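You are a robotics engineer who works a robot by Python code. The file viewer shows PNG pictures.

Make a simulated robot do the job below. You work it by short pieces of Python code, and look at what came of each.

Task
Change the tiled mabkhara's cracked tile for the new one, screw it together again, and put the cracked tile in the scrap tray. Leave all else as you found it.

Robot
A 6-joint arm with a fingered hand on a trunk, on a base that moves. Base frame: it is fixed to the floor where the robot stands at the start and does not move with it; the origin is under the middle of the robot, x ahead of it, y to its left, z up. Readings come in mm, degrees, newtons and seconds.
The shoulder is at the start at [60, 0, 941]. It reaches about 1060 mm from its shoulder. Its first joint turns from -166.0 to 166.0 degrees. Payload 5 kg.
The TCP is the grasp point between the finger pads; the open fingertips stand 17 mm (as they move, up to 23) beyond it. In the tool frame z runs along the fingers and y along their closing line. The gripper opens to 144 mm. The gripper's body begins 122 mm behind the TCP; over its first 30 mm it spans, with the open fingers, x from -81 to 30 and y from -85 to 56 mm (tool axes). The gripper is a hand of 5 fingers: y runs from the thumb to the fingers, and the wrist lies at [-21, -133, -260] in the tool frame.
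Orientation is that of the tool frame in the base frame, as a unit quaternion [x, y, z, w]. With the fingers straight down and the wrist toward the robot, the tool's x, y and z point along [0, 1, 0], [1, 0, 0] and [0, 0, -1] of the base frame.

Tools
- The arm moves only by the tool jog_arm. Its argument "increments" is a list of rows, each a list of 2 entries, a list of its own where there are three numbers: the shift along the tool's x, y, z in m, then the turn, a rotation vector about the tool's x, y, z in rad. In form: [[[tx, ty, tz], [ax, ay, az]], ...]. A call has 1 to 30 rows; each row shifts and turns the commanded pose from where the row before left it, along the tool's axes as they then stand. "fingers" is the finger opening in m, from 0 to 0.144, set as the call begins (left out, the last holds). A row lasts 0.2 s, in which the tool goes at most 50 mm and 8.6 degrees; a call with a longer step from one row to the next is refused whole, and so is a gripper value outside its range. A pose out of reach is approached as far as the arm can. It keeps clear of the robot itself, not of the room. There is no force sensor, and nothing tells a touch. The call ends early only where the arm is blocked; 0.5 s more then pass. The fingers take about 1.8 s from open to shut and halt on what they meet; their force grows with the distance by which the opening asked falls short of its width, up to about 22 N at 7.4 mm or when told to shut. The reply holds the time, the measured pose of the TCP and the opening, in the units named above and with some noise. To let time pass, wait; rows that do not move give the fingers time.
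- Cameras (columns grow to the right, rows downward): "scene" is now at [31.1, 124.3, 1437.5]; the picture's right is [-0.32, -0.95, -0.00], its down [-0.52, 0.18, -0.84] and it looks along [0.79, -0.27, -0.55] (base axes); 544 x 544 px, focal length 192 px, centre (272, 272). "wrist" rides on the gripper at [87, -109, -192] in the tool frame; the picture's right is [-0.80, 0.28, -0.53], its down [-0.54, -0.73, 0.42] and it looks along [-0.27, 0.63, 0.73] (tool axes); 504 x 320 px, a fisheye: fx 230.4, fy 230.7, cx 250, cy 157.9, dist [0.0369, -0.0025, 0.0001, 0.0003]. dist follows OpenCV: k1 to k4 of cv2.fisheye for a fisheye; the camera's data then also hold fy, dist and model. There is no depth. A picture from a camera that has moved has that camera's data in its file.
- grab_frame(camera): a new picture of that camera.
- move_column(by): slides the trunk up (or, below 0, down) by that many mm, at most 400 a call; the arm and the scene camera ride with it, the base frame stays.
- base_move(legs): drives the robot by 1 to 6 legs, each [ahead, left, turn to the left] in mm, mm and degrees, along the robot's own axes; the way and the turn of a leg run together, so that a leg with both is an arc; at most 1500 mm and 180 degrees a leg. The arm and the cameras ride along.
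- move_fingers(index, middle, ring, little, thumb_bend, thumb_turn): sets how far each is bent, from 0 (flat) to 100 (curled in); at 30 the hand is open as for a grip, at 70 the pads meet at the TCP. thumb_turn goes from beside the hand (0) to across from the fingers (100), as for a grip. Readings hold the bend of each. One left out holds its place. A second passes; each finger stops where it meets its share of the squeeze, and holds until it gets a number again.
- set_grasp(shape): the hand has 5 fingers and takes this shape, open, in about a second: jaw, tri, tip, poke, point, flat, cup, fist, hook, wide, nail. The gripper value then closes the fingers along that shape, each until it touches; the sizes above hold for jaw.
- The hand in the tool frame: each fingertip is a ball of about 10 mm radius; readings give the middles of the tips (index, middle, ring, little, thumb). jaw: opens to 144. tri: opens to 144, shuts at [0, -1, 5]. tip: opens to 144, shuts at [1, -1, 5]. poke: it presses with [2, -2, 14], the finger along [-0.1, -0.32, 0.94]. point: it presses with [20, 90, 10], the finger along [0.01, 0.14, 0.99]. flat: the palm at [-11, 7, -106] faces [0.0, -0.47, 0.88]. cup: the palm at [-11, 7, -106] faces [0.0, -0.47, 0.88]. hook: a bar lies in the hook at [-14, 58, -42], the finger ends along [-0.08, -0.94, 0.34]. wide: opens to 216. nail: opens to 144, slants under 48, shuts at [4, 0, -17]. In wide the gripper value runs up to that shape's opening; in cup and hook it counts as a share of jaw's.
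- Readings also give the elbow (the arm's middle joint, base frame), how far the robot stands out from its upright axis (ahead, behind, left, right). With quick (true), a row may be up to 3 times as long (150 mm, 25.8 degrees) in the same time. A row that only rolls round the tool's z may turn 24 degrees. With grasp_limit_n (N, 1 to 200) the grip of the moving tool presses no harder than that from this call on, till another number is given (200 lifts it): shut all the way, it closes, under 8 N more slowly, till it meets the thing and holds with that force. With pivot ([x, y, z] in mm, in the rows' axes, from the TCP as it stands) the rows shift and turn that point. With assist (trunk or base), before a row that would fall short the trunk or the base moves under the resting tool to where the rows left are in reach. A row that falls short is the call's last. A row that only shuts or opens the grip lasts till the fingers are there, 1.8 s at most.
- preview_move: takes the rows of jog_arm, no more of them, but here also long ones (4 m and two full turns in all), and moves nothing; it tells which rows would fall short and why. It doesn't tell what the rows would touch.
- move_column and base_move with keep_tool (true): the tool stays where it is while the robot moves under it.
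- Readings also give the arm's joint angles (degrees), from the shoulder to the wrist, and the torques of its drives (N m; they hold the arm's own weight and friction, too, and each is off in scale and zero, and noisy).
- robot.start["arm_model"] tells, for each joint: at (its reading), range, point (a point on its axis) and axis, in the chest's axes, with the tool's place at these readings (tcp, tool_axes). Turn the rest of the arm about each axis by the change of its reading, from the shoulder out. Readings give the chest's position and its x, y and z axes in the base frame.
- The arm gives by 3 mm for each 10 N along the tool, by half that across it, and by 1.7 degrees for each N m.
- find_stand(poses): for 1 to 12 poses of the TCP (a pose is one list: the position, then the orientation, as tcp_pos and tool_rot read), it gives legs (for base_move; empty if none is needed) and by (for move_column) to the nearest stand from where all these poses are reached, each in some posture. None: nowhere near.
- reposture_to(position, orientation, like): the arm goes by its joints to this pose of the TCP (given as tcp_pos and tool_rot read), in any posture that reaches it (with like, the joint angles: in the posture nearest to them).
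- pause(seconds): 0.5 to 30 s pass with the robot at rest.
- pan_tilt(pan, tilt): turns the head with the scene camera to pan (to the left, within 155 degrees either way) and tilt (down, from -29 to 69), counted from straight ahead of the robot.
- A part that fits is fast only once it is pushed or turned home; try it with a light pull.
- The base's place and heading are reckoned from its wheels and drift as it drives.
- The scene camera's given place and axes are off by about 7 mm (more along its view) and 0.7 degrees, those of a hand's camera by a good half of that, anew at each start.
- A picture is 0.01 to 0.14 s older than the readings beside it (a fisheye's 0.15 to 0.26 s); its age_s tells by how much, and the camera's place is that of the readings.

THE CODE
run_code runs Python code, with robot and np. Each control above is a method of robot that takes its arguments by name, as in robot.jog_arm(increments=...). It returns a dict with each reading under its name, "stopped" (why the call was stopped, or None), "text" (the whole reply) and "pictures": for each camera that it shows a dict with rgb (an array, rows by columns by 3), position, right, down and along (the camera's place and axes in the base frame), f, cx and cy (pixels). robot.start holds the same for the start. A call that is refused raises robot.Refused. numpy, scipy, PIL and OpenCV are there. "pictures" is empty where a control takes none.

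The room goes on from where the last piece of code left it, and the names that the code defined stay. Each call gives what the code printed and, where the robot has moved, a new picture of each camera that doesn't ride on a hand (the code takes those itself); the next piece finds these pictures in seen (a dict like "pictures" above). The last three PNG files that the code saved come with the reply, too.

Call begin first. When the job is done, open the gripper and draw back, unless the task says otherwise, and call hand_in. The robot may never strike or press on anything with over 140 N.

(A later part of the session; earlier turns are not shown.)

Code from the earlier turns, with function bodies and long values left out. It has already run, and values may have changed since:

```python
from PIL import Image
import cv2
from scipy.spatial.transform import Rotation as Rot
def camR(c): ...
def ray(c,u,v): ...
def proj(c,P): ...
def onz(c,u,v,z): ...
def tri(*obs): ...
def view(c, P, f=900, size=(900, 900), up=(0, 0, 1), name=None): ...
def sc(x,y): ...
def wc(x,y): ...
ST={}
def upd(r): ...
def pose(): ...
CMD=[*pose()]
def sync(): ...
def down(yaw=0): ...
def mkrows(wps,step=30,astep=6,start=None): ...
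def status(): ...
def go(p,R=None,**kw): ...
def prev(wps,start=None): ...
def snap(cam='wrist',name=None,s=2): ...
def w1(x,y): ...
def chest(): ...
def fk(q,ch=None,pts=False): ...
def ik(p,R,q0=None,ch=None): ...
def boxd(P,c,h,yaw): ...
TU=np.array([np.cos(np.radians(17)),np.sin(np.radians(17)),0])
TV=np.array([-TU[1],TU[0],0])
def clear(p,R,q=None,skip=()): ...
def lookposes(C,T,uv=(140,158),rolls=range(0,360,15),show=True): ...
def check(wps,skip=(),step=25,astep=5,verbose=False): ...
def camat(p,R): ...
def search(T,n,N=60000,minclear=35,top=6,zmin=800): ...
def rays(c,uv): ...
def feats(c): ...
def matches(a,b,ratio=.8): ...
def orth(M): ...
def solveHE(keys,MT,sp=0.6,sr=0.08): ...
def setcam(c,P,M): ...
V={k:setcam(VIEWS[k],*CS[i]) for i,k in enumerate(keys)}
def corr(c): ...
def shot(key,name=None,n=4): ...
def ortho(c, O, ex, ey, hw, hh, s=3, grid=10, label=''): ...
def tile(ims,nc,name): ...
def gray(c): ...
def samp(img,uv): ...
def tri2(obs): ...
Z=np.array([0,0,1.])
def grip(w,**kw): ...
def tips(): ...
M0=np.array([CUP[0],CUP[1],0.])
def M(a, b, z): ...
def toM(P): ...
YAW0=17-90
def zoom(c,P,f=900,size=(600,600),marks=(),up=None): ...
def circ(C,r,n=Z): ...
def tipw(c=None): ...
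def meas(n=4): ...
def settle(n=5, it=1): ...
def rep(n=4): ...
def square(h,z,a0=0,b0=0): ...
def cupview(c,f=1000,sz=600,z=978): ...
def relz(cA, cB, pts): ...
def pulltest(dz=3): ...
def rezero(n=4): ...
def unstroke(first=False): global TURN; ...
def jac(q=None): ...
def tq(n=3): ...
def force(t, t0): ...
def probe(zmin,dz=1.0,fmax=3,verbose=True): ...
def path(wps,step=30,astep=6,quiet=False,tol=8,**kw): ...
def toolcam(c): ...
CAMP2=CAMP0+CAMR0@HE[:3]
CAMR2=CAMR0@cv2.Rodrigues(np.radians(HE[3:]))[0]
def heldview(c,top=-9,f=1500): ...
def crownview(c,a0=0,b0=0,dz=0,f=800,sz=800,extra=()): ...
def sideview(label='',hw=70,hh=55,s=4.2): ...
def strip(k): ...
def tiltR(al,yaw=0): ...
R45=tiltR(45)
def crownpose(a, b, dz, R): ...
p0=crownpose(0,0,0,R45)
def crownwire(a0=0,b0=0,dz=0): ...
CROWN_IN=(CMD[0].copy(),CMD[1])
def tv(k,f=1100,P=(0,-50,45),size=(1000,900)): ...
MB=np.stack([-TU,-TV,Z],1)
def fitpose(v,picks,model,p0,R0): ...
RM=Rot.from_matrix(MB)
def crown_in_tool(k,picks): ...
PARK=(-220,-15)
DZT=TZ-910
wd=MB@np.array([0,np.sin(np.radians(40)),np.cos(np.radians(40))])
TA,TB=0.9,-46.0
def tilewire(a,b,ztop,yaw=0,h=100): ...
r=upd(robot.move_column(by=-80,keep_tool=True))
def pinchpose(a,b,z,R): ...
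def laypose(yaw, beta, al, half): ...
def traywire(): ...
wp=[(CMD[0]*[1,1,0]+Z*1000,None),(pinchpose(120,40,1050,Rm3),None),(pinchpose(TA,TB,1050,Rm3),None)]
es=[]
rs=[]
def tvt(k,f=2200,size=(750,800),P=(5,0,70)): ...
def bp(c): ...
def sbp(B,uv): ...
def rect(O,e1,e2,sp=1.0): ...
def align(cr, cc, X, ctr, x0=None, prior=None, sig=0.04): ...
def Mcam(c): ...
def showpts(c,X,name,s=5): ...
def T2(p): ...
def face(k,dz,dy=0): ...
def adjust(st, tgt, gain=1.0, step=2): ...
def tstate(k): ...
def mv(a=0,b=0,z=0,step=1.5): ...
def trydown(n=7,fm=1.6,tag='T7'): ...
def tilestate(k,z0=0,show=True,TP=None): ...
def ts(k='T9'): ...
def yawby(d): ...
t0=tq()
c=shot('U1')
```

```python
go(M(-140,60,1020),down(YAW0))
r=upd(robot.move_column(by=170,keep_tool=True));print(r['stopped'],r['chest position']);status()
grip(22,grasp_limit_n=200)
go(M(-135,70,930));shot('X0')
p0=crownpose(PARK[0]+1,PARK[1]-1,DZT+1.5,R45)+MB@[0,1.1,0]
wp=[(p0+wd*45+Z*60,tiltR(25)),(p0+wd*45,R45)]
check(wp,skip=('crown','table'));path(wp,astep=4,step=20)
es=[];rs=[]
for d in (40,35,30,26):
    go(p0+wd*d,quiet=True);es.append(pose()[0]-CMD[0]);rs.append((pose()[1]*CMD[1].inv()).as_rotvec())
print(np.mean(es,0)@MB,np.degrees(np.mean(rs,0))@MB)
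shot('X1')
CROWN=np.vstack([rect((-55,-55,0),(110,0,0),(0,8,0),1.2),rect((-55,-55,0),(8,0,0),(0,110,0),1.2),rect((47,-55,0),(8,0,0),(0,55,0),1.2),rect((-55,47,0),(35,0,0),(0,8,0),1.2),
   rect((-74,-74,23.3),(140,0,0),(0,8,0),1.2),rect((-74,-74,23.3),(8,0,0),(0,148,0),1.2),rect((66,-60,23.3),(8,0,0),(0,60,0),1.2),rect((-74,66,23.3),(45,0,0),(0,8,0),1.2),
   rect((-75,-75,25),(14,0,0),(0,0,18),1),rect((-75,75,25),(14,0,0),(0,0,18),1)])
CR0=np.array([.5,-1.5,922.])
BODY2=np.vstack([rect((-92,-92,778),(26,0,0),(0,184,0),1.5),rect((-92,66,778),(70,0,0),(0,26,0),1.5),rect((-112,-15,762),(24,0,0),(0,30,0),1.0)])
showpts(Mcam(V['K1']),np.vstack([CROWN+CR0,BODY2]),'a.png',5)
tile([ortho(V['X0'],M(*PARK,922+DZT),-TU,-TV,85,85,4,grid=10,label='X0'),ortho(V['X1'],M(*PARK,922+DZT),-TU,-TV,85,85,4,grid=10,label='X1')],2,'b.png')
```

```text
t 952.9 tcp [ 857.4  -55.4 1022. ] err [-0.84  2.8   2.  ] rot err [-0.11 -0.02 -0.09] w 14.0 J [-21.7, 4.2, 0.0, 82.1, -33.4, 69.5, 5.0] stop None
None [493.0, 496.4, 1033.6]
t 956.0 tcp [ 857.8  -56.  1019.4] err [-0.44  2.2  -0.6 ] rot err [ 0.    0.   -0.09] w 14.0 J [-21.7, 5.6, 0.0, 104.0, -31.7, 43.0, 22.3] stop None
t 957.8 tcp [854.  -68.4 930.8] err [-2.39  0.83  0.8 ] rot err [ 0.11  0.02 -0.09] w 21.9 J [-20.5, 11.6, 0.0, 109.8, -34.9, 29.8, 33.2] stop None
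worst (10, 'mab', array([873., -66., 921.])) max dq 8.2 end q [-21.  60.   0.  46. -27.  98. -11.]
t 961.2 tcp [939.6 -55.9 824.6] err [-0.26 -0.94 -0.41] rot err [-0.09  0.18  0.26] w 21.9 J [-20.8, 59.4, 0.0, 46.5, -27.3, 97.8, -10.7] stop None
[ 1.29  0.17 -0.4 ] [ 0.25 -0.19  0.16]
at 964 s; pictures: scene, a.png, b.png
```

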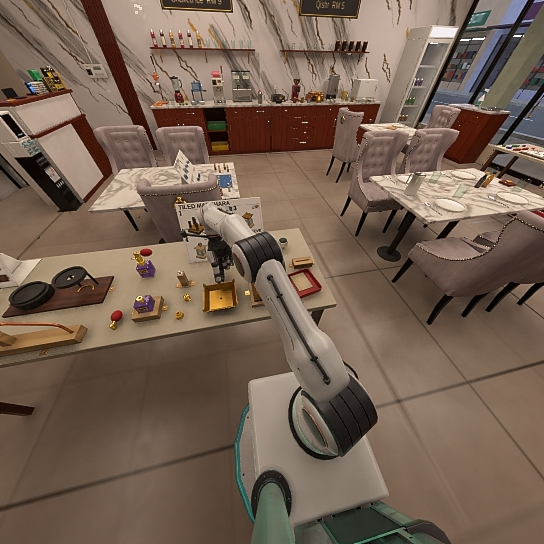

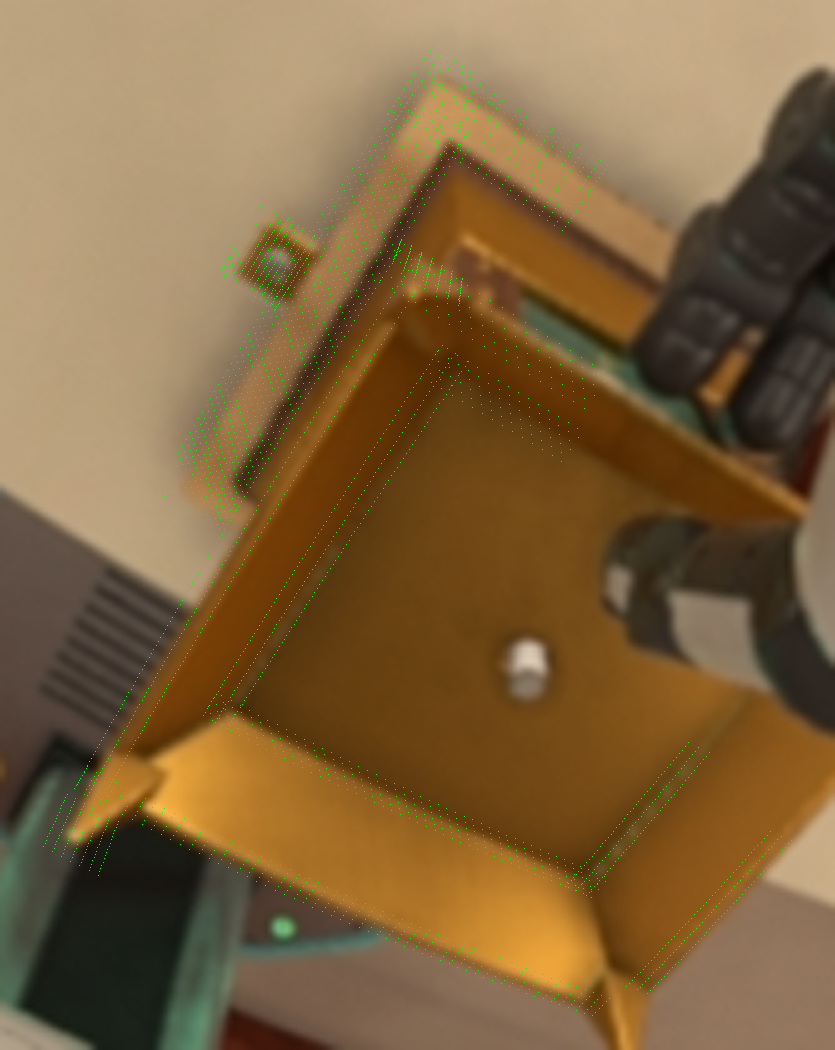

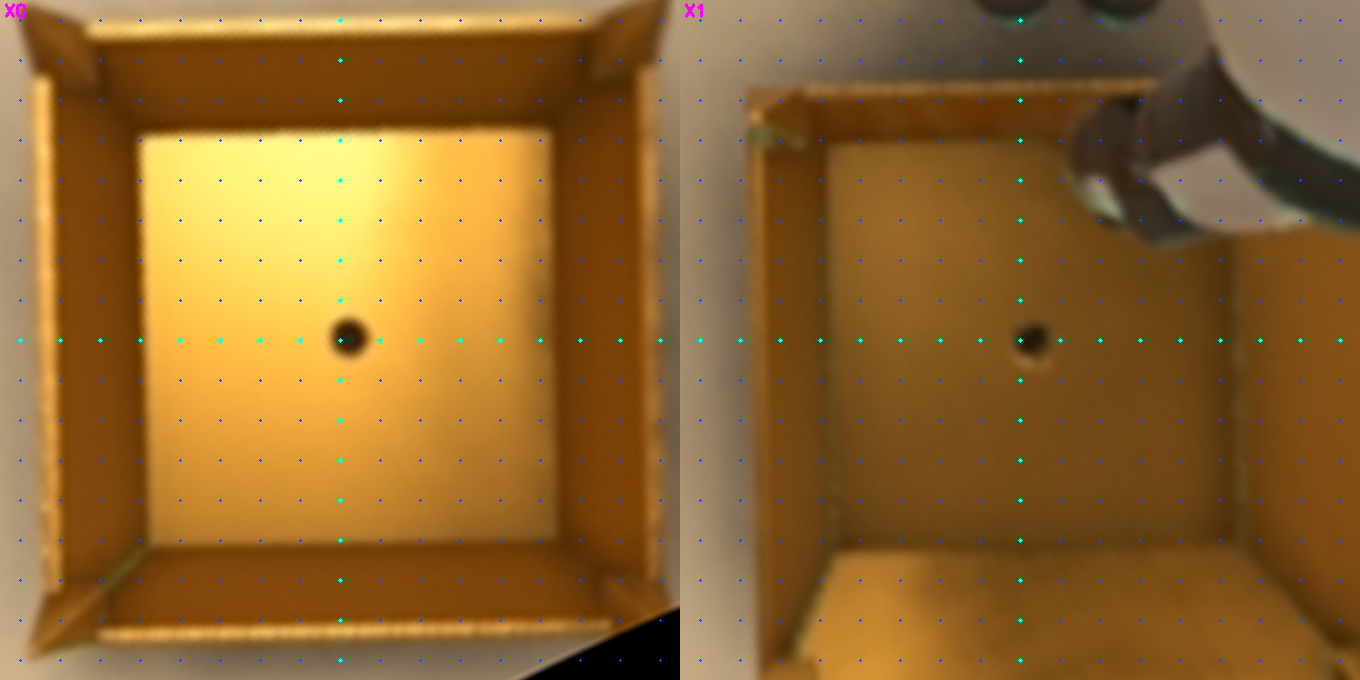

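```python
CMD[0]=CMD[0]+np.mean(es,0);CMD[1]=Rot.from_rotvec(np.mean(rs,0))*CMD[1]
Rg=tiltR(45,1.1);p0=crownpose(PARK[0]+1.3,PARK[1]-.3,DZT+1.0,Rg)+MB@[0,.8,0]
grip(17)
go(p0+wd*22,Rg,quiet=True);t0=tq()
for d in (14,7,3,0):
    go(p0+wd*d,step=3,quiet=True);F=force(tq(2),t0);print(d,toM(ST['tcp_pos']),F)
    if F[2]>5: break
t0=tq();shot('Y0');grip(0,grasp_limit_n=200);upd(robot.pause(seconds=1));rep(1);print(force(tq(),t0))
Rl=tiltR(52,1.1);pin=CMD[0]+CMD[1].apply([0,0,5])
go(pin+Z*14-Rl.apply([0,0,5]),Rl,step=2,astep=1,quiet=True);mv(z=25,step=4);print(force(tq(),t0));shot('Y1')
tile([cv2.resize(tv(k)['rgb'],(750,675)) for k in ('Y0','Y1')],2,'a.png')
```

```text
14 [-217.05   60.23  802.  ] [ 0.11 -0.01  0.32]
7 [-219.15   55.44  796.5 ] [0.1  0.16 0.43]
3 [-219.73   52.16  793.1 ] [-0.11  0.19  1.64]
0 [-219.15   50.63  793.  ] [-0.43  1.43  4.63]
M [-217.65   50.07  790.7 ] err(a,b,z) [ 1.11 -2.17  0.66] rot [ 0.11  0.14 -0.36] w 0.0 tips [[13.4, 6.5, 5.9], [-11.8, 9.4, 5.1], [-0.2, -9.9, 3.5]] tq [-1.22, -38.45, 2.0, -15.49, 0.31, 0.34, 0.0]
[ 0.68 -0.52 -6.11]
[ 0.4   0.34 -8.87]
at 987 s; pictures: scene, a.png
```

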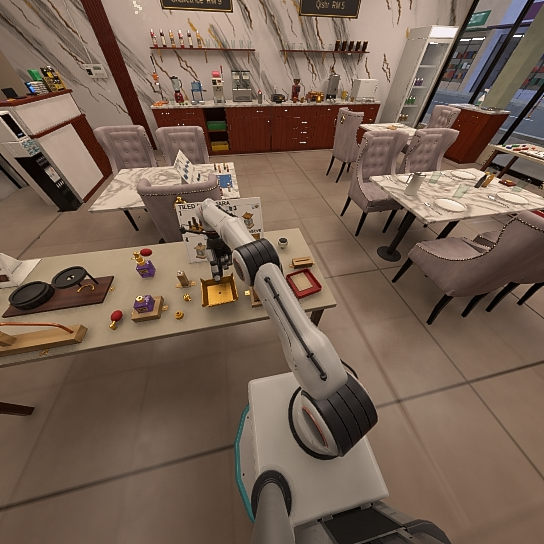

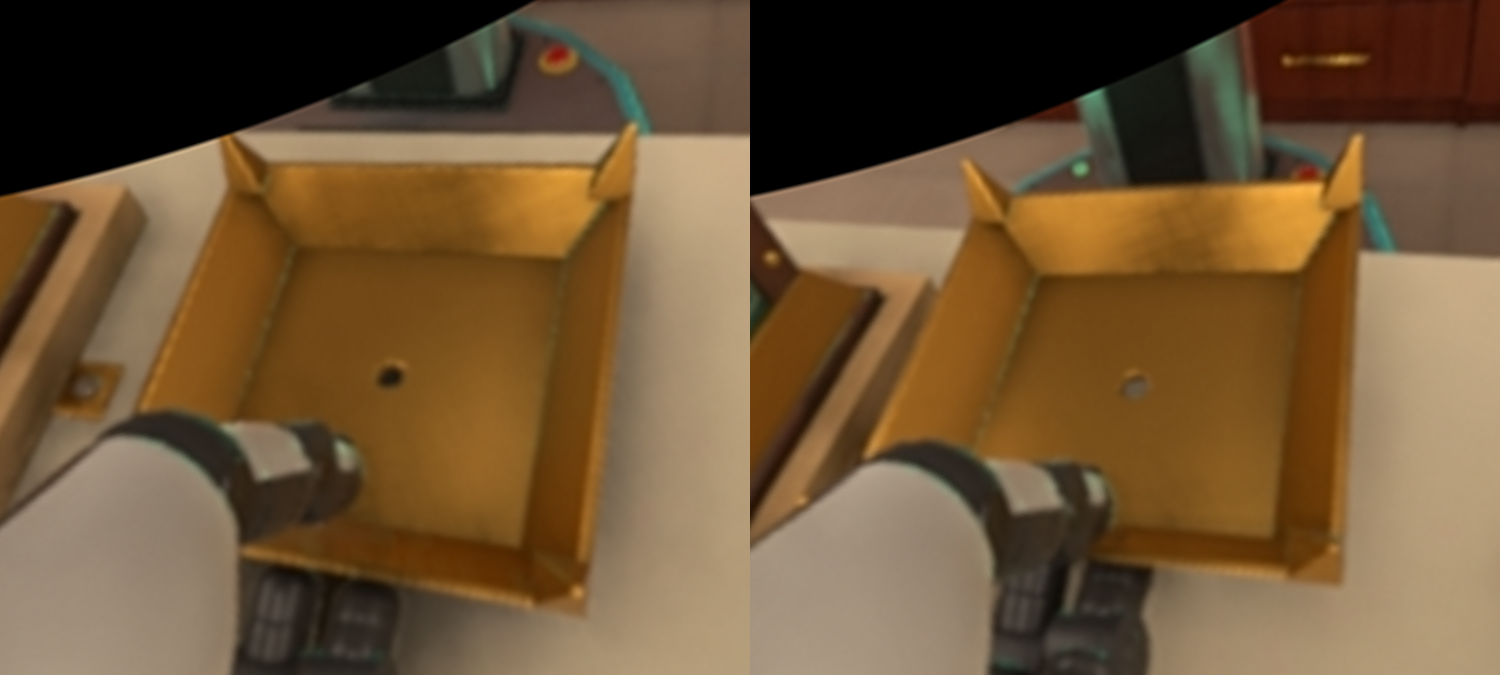

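```python
wp=[(crownpose(-205,-50,-60,Rl),Rl),(crownpose(-200,-55,48,Rl),Rl),(crownpose(0,-40,48,Rl),Rl),(crownpose(0,0,40,Rl),Rl)]
check(wp,skip=('crown','table','mab'),verbose=True);r=prev(wp)
if 'every row' in r['text']:
    path(wp,step=10);shot('Z0',n=5)
    Image.fromarray(tv('Z0')['rgb']).save('a.png')
```

```text
[907.95   1.81 879.08] [-21.  49.   0.  58. -28. 105. -15.] (48, 'perf')
[901.7    5.13 987.08] [-20.  45.   0.  51. -37. 122. -24.] (55, 'perf')
[714.83 -67.69 987.08] [ -3.  40.   0.  60. -39. 118. -38.] (90, 'tile')
[ 726.52 -105.94  979.08] [ -3.  50.   0.  44. -44. 127. -44.] (83, 'tile')
worst (39, 'perf', array([924., -18., 845.])) max dq 8.6 end q [ -3.  50.   0.  44. -44. 127. -44.]
every row is in reach
fingertips at the last pose, as now bent (base frame): [[738.0, -100.0, 970.0], [715.0, -110.0, 969.0], [713.0, -182.0, 1041.0], [699.0, -191.0, 1047.0], [723.0, -95.0, 986.0]]
t 996.7 tcp [ 726.7 -104.   979.9] err [0.18 1.94 0.82] rot err [ 0.37  0.19 -0.24] w 0.0 J [-3.5, 49.9, 0.0, 43.7, -44.9, 127.2, -43.6] stop None
at 997 s; pictures: scene, a.png
```

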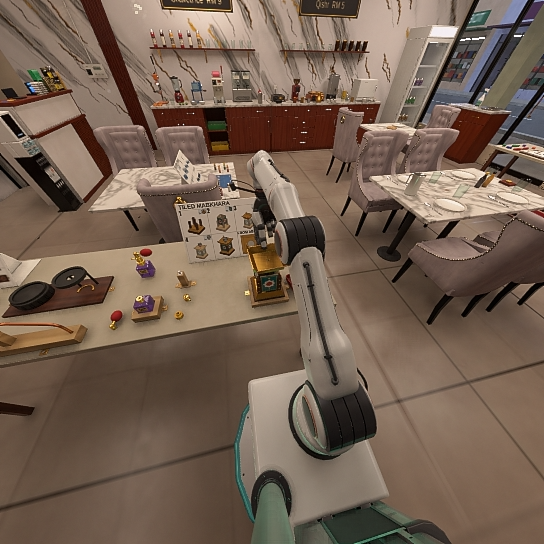

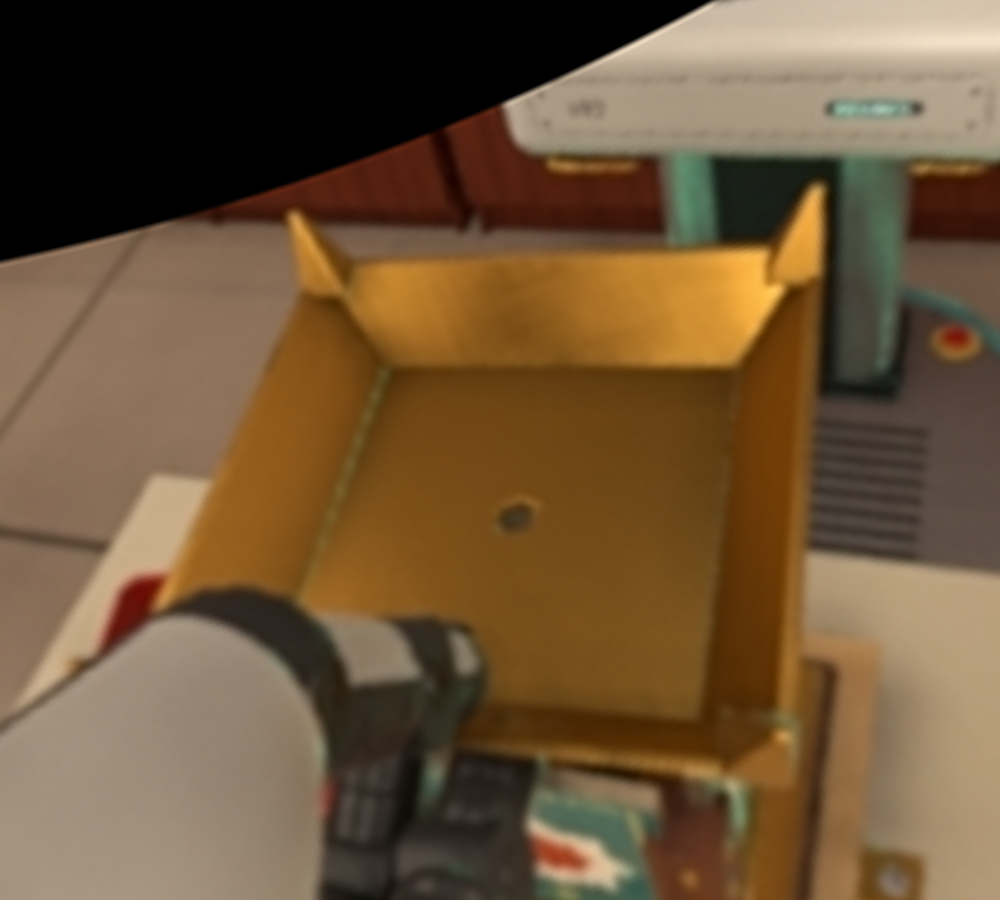

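```python
CP2={'fNR':(51.3,-51.3,0),'fNL':(-51.3,-51.3,0),'fFL':(-51.3,51.3,0),'sNL':(-72,-72,40),'sNR':(72,-72,40),'sFL':(-72,72,40),'h':(0,0,0)}
pk=dict(fNR=(387,367),fNL=(738,367),fFL=(704,716),sNL=(818,182),sNR=(292,209),sFL=(778,738),h=(517,517))
p_,R_=CROWN_IN
pt,Rt,e=fitpose(tv('Z0'),pk,CP2,R_.inv().apply(M(0,0,922)-p_),R_.inv()*RM);INH=[pt,Rt];print(np.abs(e).max())
CIN=np.vstack([rect((-55,-55,0),(110,0,0),(0,8,0),1.0),rect((-55,-55,0),(8,0,0),(0,110,0),1.0),rect((47,-55,0),(8,0,0),(0,55,0),1.0),rect((-55,47,0),(35,0,0),(0,8,0),1.0)])
def crownstate(k,show=True):
    c=Mcam(V[k]);Mc=camR(c)@CAMR2.T
    p=(INH[0]-CAMP2)@Mc.T+c['position'];R=Rot.from_matrix(orth(Mc))*INH[1]
    x0=np.r_[p-CR0,np.degrees(R.as_rotvec())]
    xc,sd,cc=align(Mcam(V['K1']),c,np.vstack([CROWN,CIN])+CR0,CR0,x0=x0,sig=.03)
    xb,sb,cb=align(Mcam(V['K1']),c,BODY2,CR0,prior=[1.2,1.2,1.0,.12,.12,.12])
    Rb=Rot.from_rotvec(np.radians(xb[3:]));out=np.r_[Rb.inv().apply(xc[:3]-xb[:3]),np.degrees((Rb.inv()*Rot.from_rotvec(np.radians(xc[3:]))).as_rotvec())]
    if show: print(k,'x0',x0,'\n  crown',xc,round(cc,2),'body',xb,round(cb,2),'\n  REL',out)
    return out,xc
cs,xc=crownstate('Z0')
for k in ('K2','K5'): pass
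def crownover(k,xc,f=1100):
    R=Rot.from_rotvec(np.radians(xc[3:]));w=lambda P:(R.apply(np.array(P,float))+CR0+xc[:3])@MB.T+M0
    sq=lambda h,z:[(h,h,z),(h,-h,z),(-h,-h,z),(-h,h,z),(h,h,z)]
    return zoom(V[k],M(0,10,930),f,(900,900),[w(sq(51.3,0)),w(sq(70.4,23.3)),w(circ([0,0,0],5))])
Image.fromarray(crownover('Z0',xc)).save('a.png')
```

```text
7.658233122640183
Z0 x0 [ 3.7  -2.86 40.43 -0.68  1.94  4.01] 
  crown [ 3.14 -4.28 38.51 -0.75  0.44  4.93] 0.73 body [ 0.48 -1.51  0.24 -0.01 -0.01 -0.14] 0.96 
  REL [ 2.67 -2.77 38.27 -0.74  0.45  5.07]
at 997 s; pictures: a.png
```

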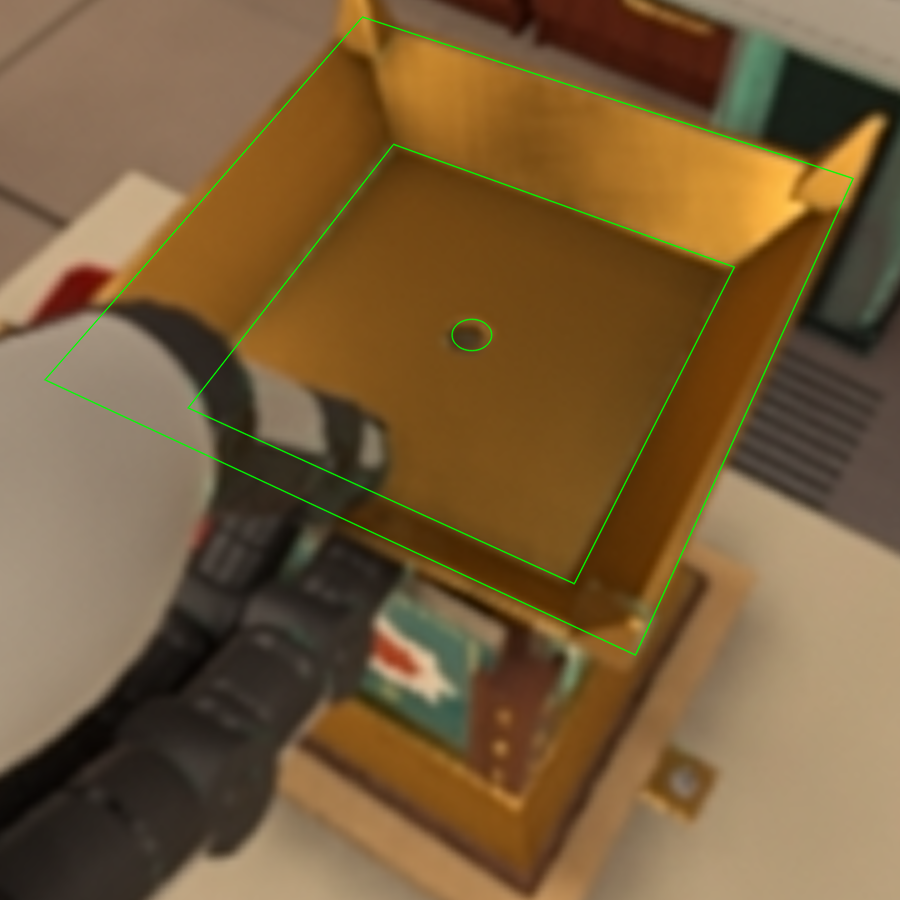

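```python
def setinh(k,xc):
    c=Mcam(V[k]);Mc=orth(camR(c)@CAMR2.T)
    INH[0]=(CR0+xc[:3]-c['position'])@Mc+CAMP2;INH[1]=Rot.from_matrix(Mc).inv()*Rot.from_rotvec(np.radians(xc[3:]))
def cadjust(cs,z,rot=True,step=2.5):
    ctr=CMD[0]+CMD[1].apply(INH[0]);dR=Rot.from_rotvec(MB@np.radians(-cs[3:])) if rot else Rot.identity()
    go(ctr+MB@[-cs[0],-cs[1],z-cs[2]]+dR.apply(CMD[0]-ctr),dR*CMD[1],step=step,astep=.7,quiet=True)
setinh('Z0',xc);cadjust(cs,28);shot('Z1',n=5);cs,xc=crownstate('Z1')
setinh('Z1',xc);cadjust(cs,21);shot('Z2',n=5);cs,xc=crownstate('Z2')
Image.fromarray(crownover('Z2',xc)).save('a.png')
def corth(k,z): return ortho(V[k],M(0,0,z),-TU,-TV,110,110,3,grid=10,label=k)
tile([corth('K1',922),corth('Z2',922+cs[2])],2,'b.png')
S8=snap('scene');Image.fromarray(zoom(S8,M(0,0,900),2800,(800,800))).save('c.png')
```

```text
Z1 x0 [-0.29 -2.26 28.97  0.12 -0.13  0.23] 
  crown [-1.03  1.1  33.6   1.2   0.28 -0.18] 0.77 body [ 0.11 -1.29  0.57 -0.05 -0.01 -0.09] 0.96 
  REL [-1.14  2.37 33.04  1.25  0.3  -0.09]
Z2 x0 [-0.84 -0.58 21.77 -0.05  0.11 -0.06] 
  crown [-0.47 -2.23 19.09 -0.88  0.26 -0.34] 0.75 body [-1.49 -0.64  0.42 -0.03  0.04 -0.09] 0.96 
  REL [ 1.   -1.6  18.67 -0.85  0.22 -0.25]
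at 1002 s; pictures: scene, a.png, b.png, c.png
```

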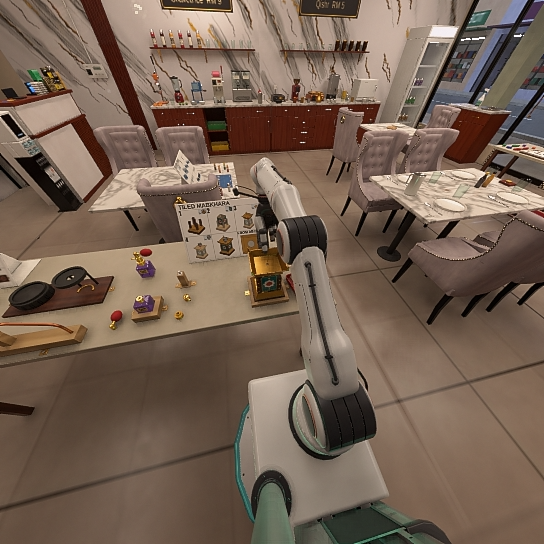

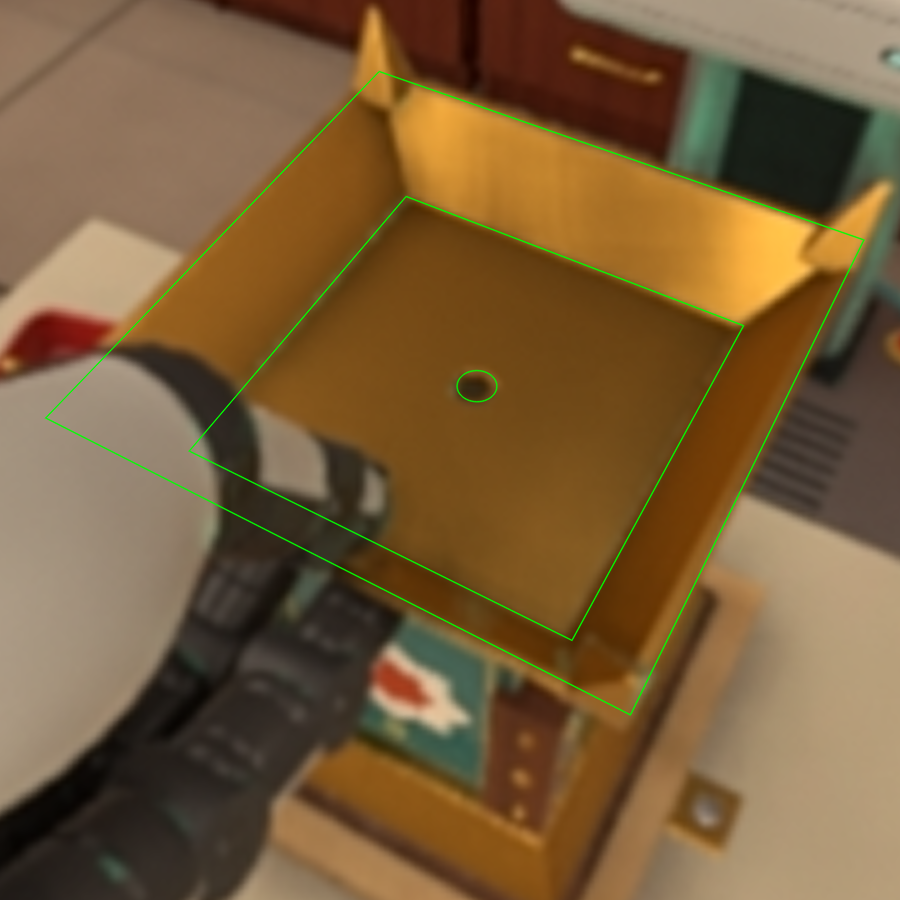

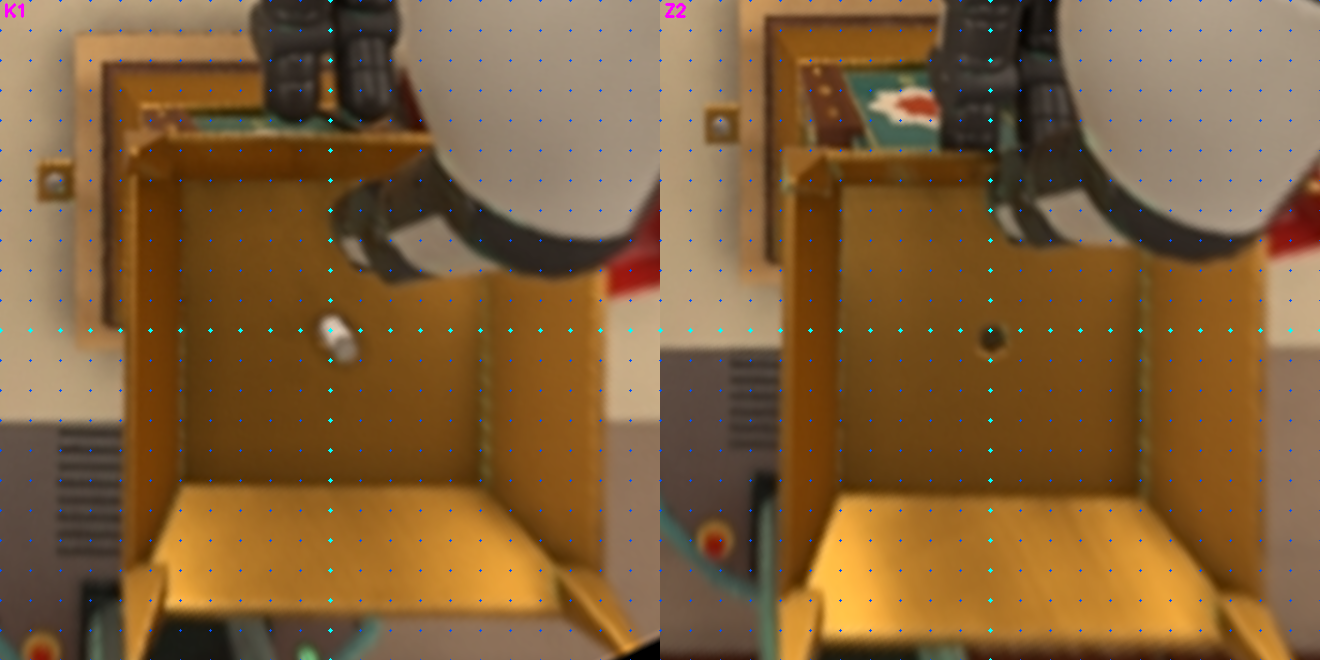

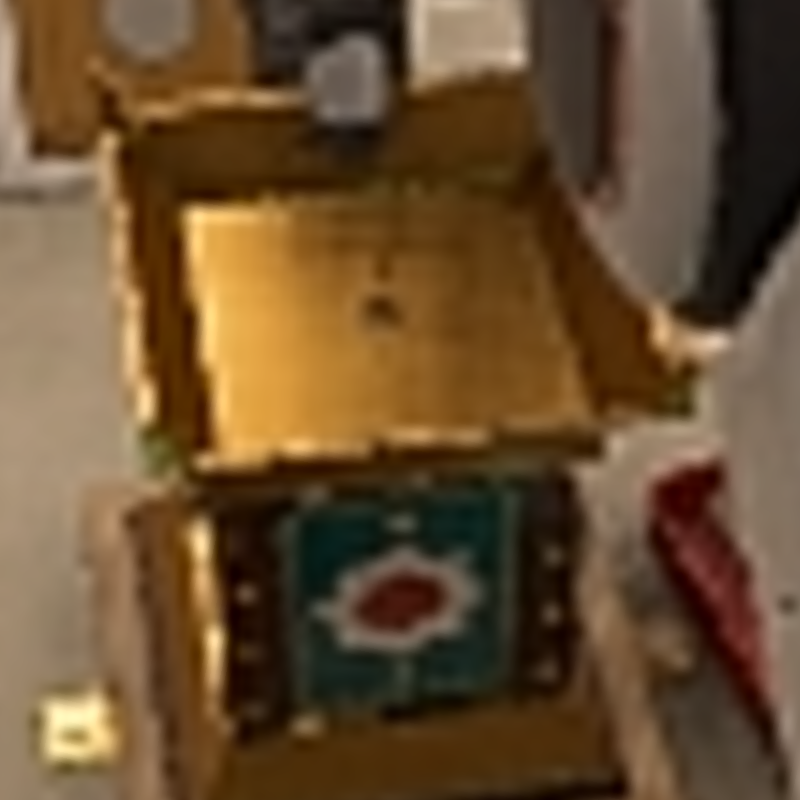

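```python
def hole(k,l=''):
    v=view(toolcam(V[k]),INH[0],3500,(360,360),up=CMD[1].inv().apply(-TV));im=v['rgb'].copy();cv2.putText(im,l,(4,16),0,.55,(255,0,255),2);return im
t0=tq();ims=[hole('Z2','0')]
for i in range(5):
    mv(z=-2);F=force(tq(2),t0);shot('Z3',n=5);cs,xc=crownstate('Z3',False);print(i,toM(ST['tcp_pos']),F,cs);ims.append(hole('Z3',str(2*i+2)))
    if F[2]>1.0: break
tile(ims,3,'a.png')
```

```text
0 [  3.28  64.71 955.4 ] [-0.07  0.43 -0.11] [ 0.74 -1.23 16.06 -0.88  0.16 -0.24]
1 [  3.1  65.5 952.8] [-0.22 -0.03  0.65] [-0.18 -2.34 16.79 -2.83  0.66 -0.13]
2 [  2.98  65.43 950.3 ] [-0.36  0.43  0.77] [ 0.82  7.64 20.98  3.76 -0.1   0.7 ]
3 [  4.46  64.46 947.9 ] [-0.4   0.27  0.73] [ 1.    7.29 19.78  0.93  2.34  1.31]
4 [  3.43  66.23 947.2 ] [-0.27  0.78  1.21] [ 1.2  -9.52  1.18 -7.65 -0.99 -1.58]
at 1015 s; pictures: scene, a.png
```

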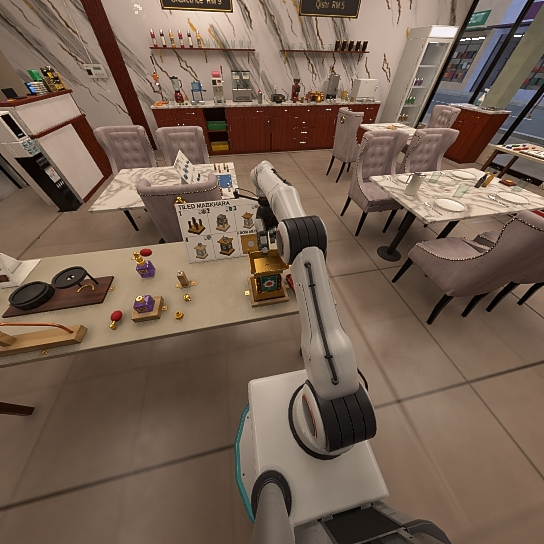

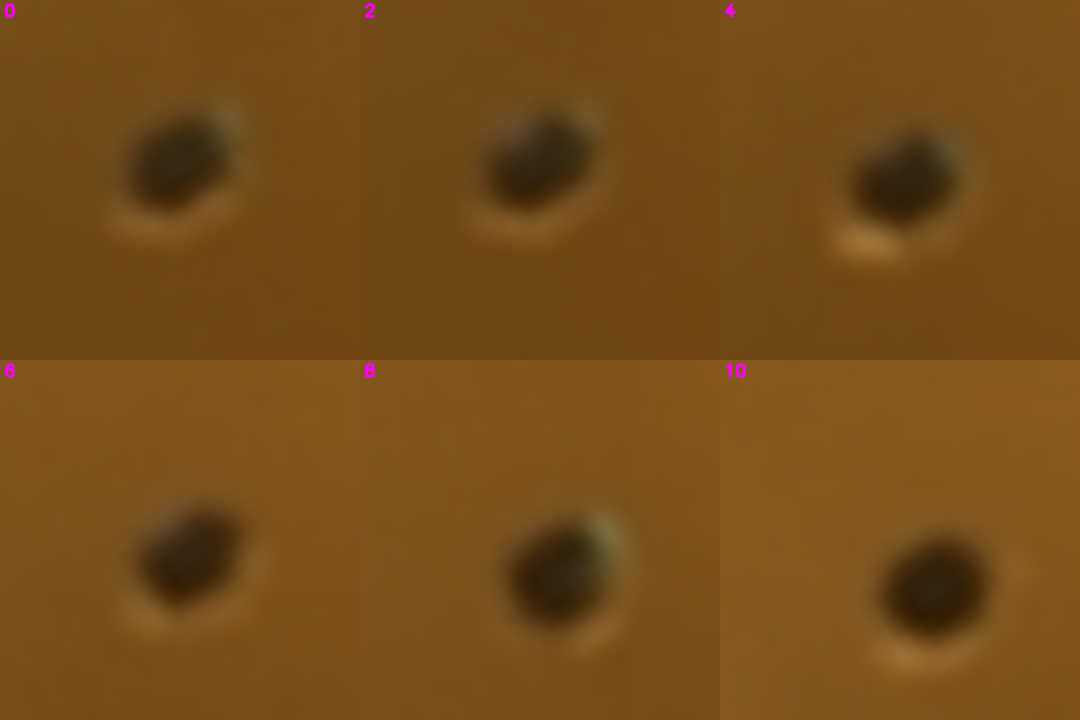

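```python
mv(z=10,step=2);F=force(tq(2),t0);shot('Z4',n=5);cs,xc=crownstate('Z4');print(toM(ST['tcp_pos']),F)
mv(-1.8,2.0,0);shot('Z5',n=5);cs,xc=crownstate('Z5');print(toM(ST['tcp_pos']))
tile([hole('Z2','Z2'),hole('Z4','Z4'),hole('Z5','Z5')],3,'b.png')
Image.fromarray(crownover('Z5',xc)).save('a.png')
```

```text
Z4 x0 [ 0.53 -0.41 20.8  -0.2   0.02 -0.2 ] 
  crown [ 0.64 -2.31 17.85 -0.84  0.12 -0.25] 0.76 body [ 0.16 -0.92  0.13 -0.01 -0.02 -0.17] 0.96 
  REL [ 0.49 -1.39 17.72 -0.82  0.14 -0.08]
[  2.44  65.39 955.1 ] [-0.08 -0.07  0.46]
Z5 x0 [-0.65  1.41 21.1  -0.15  0.01 -0.05] 
  crown [-0.58 -0.28 18.53 -0.58  0.15 -0.13] 0.76 body [ 0.87 -1.4   0.74 -0.05 -0.01 -0.06] 0.95 
  REL [-1.45  1.1  17.79 -0.53  0.16 -0.08]
[  0.99  67.82 956.  ]
at 1020 s; pictures: scene, b.png, a.png
```

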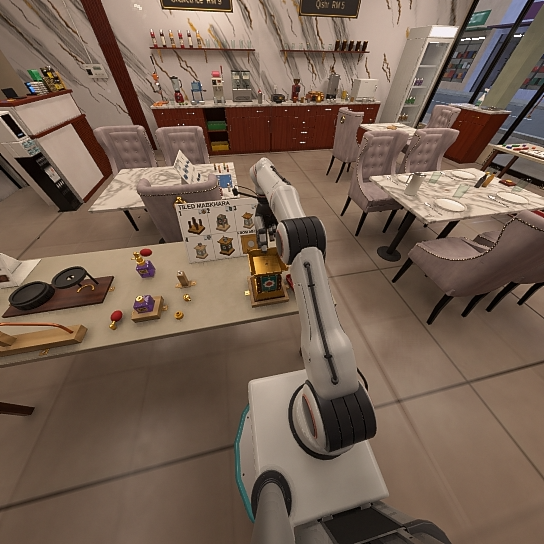

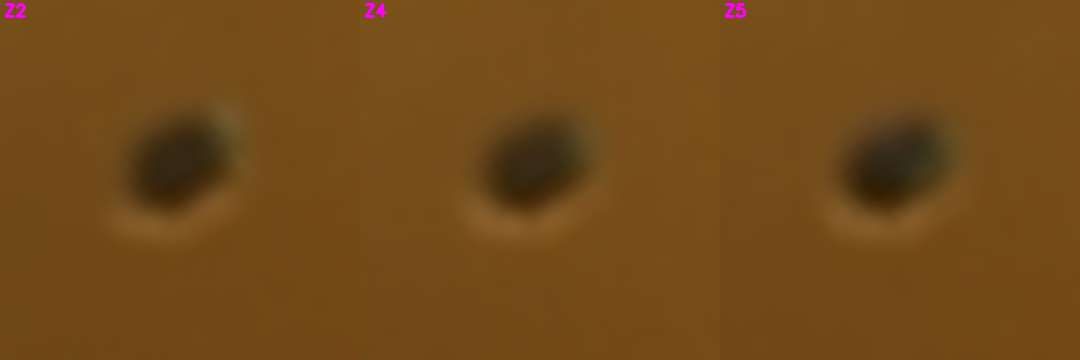

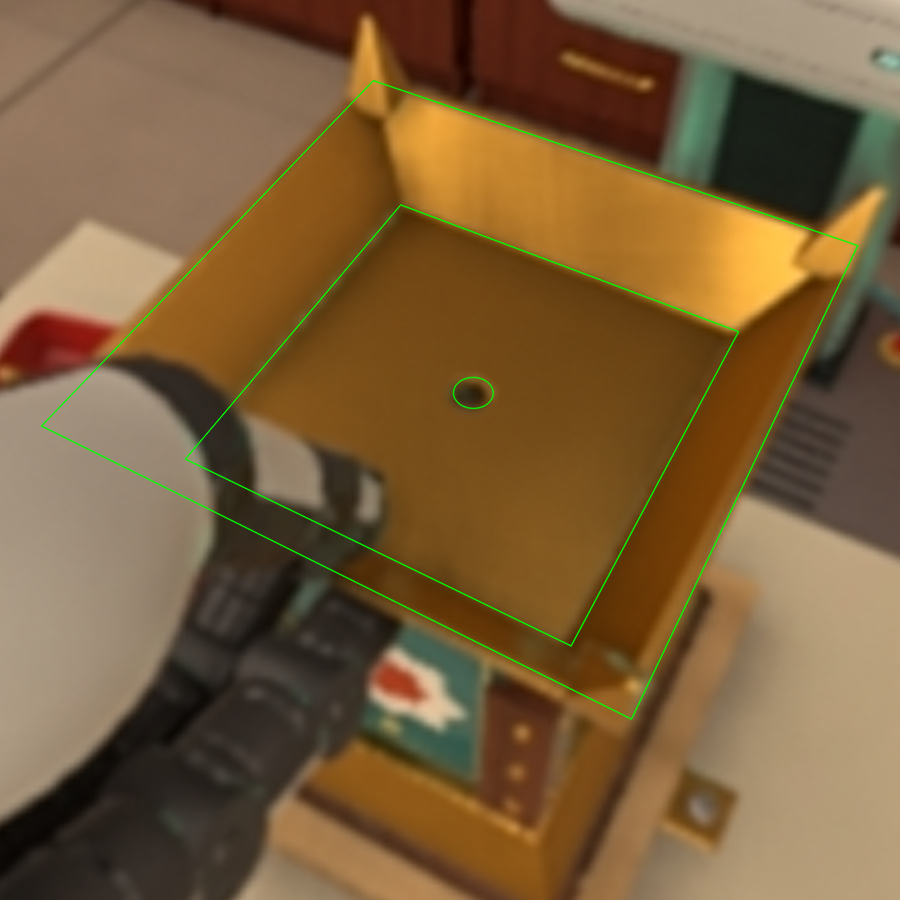

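```python
mv(.4,-.3,0);t0=tq();ims=[hole('Z5','0')]
for i in range(5):
    mv(z=-1.5);F=force(tq(2),t0);shot('Z3',n=5);cs,xc=crownstate('Z3',False);print(i,toM(ST['tcp_pos']),F,cs);ims.append(hole('Z3',str(1.5*i+1.5)))
    if cs[3]<-2.2: break
tile(ims,3,'a.png')
```

```text
0 [  1.02  67.91 956.  ] [-0.07 -0.47 -0.02] [-2.33  3.24 19.31  1.21 -0.91 -1.22]
1 [  2.4   67.28 954.5 ] [-0.03 -0.03 -0.15] [-1.62  1.51 14.85  0.63 -0.82 -1.08]
2 [  3.98  67.01 953.3 ] [-1.21  0.25  0.07] [-0.65  1.22 14.41 -0.41 -0.84 -0.83]
3 [  2.39  68.64 950.5 ] [-0.62  0.24 -0.22] [-0.6   2.9  15.24  0.77 -1.22 -0.3 ]
4 [  1.41  67.48 949.2 ] [-0.6   0.59  0.09] [-0.5   1.03 10.33  0.11 -0.87 -0.36]
at 1032 s; pictures: scene, a.png
```

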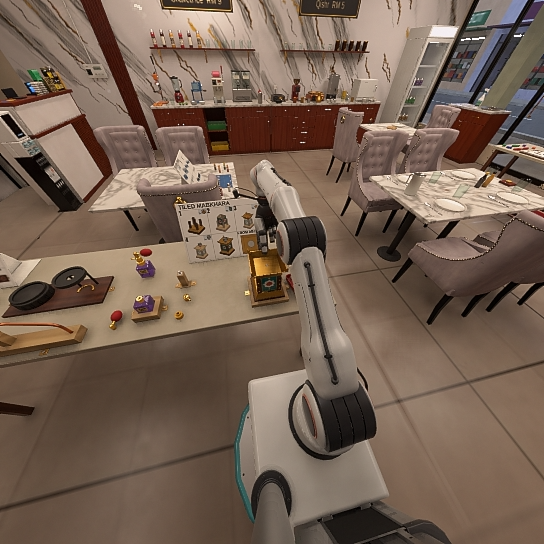

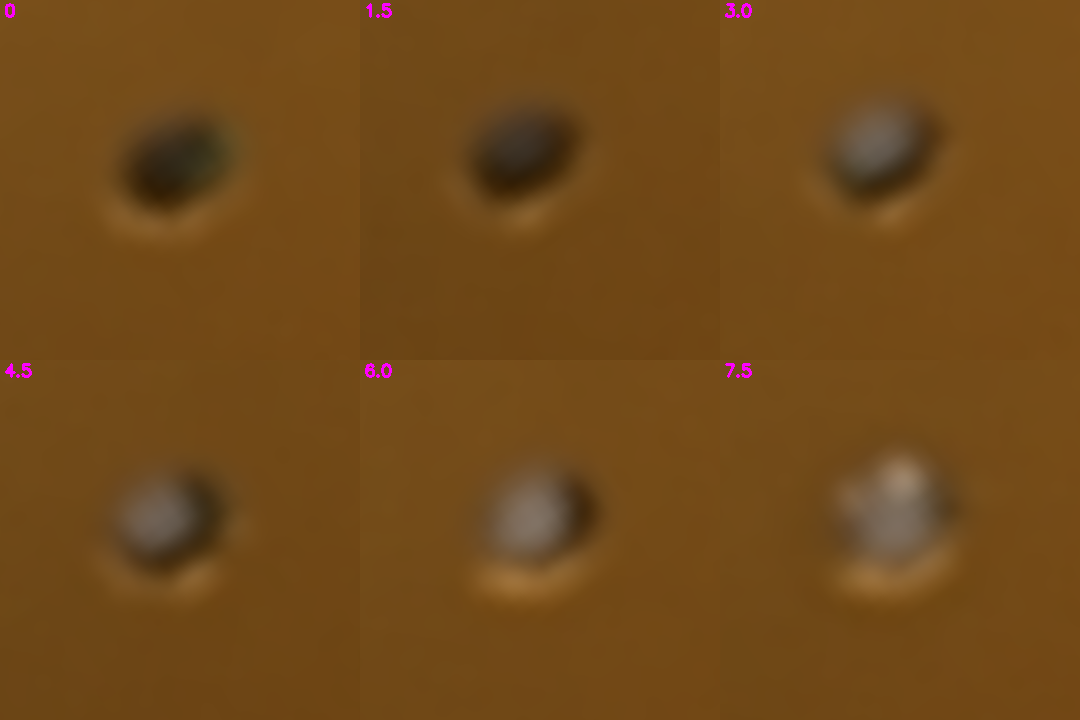

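```python
mv(a=-.3);ims=[]
for i in range(9):
    mv(z=-1.5);F=force(tq(2),t0);shot('Z3',n=5);cs,xc=crownstate('Z3',False);print(i,toM(ST['tcp_pos']),F,cs);ims.append(hole('Z3',str(1.5*i+9)))
    if abs(cs[3])<3: setinh('Z3',xc)
    if F[2]>3.5 or cs[3]<-3: break
tile(ims,3,'a.png');Image.fromarray(crownover('Z3',xc)).save('b.png')
```

```text
0 [  3.58  66.71 948.  ] [-0.69  0.4  -0.59] [-0.28  1.39  9.72  0.27 -0.81 -0.41]
1 [  2.51  67.66 946.2 ] [-0.73  0.04 -0.17] [-0.32  0.79  6.57 -0.01 -1.   -0.38]
2 [  2.72  66.97 943.6 ] [-0.79  1.72  0.07] [-0.57  2.1   8.13  0.85  0.3  -0.32]
3 [  1.82  67.46 942.  ] [ 0.05  0.01 -0.2 ] [-2.57  2.03  3.9   0.69 -0.41 -1.79]
4 [  2.07  67.59 941.7 ] [ 0.06 -0.13 -0.14] [-2.33  2.39  4.24  0.61 -0.4  -1.88]
5 [  2.36  68.55 938.1 ] [ 0.16  0.18 -0.4 ] [-2.4   1.77  1.56  0.74 -0.3  -1.45]
6 [  2.49  67.25 938.9 ] [ 0.12 -0.19  0.55] [-2.24  1.16  0.17 -0.3  -0.34 -1.52]
7 [  1.44  66.21 936.5 ] [ 0.84 -0.39  1.08] [-1.65  2.4   2.91 -1.02 -1.03 -1.07]
8 [  1.81  68.09 936.5 ] [0.01 0.15 1.42] [-1.78  2.46  3.31 -2.15 -0.58 -1.17]
at 1052 s; pictures: scene, a.png, b.png
```

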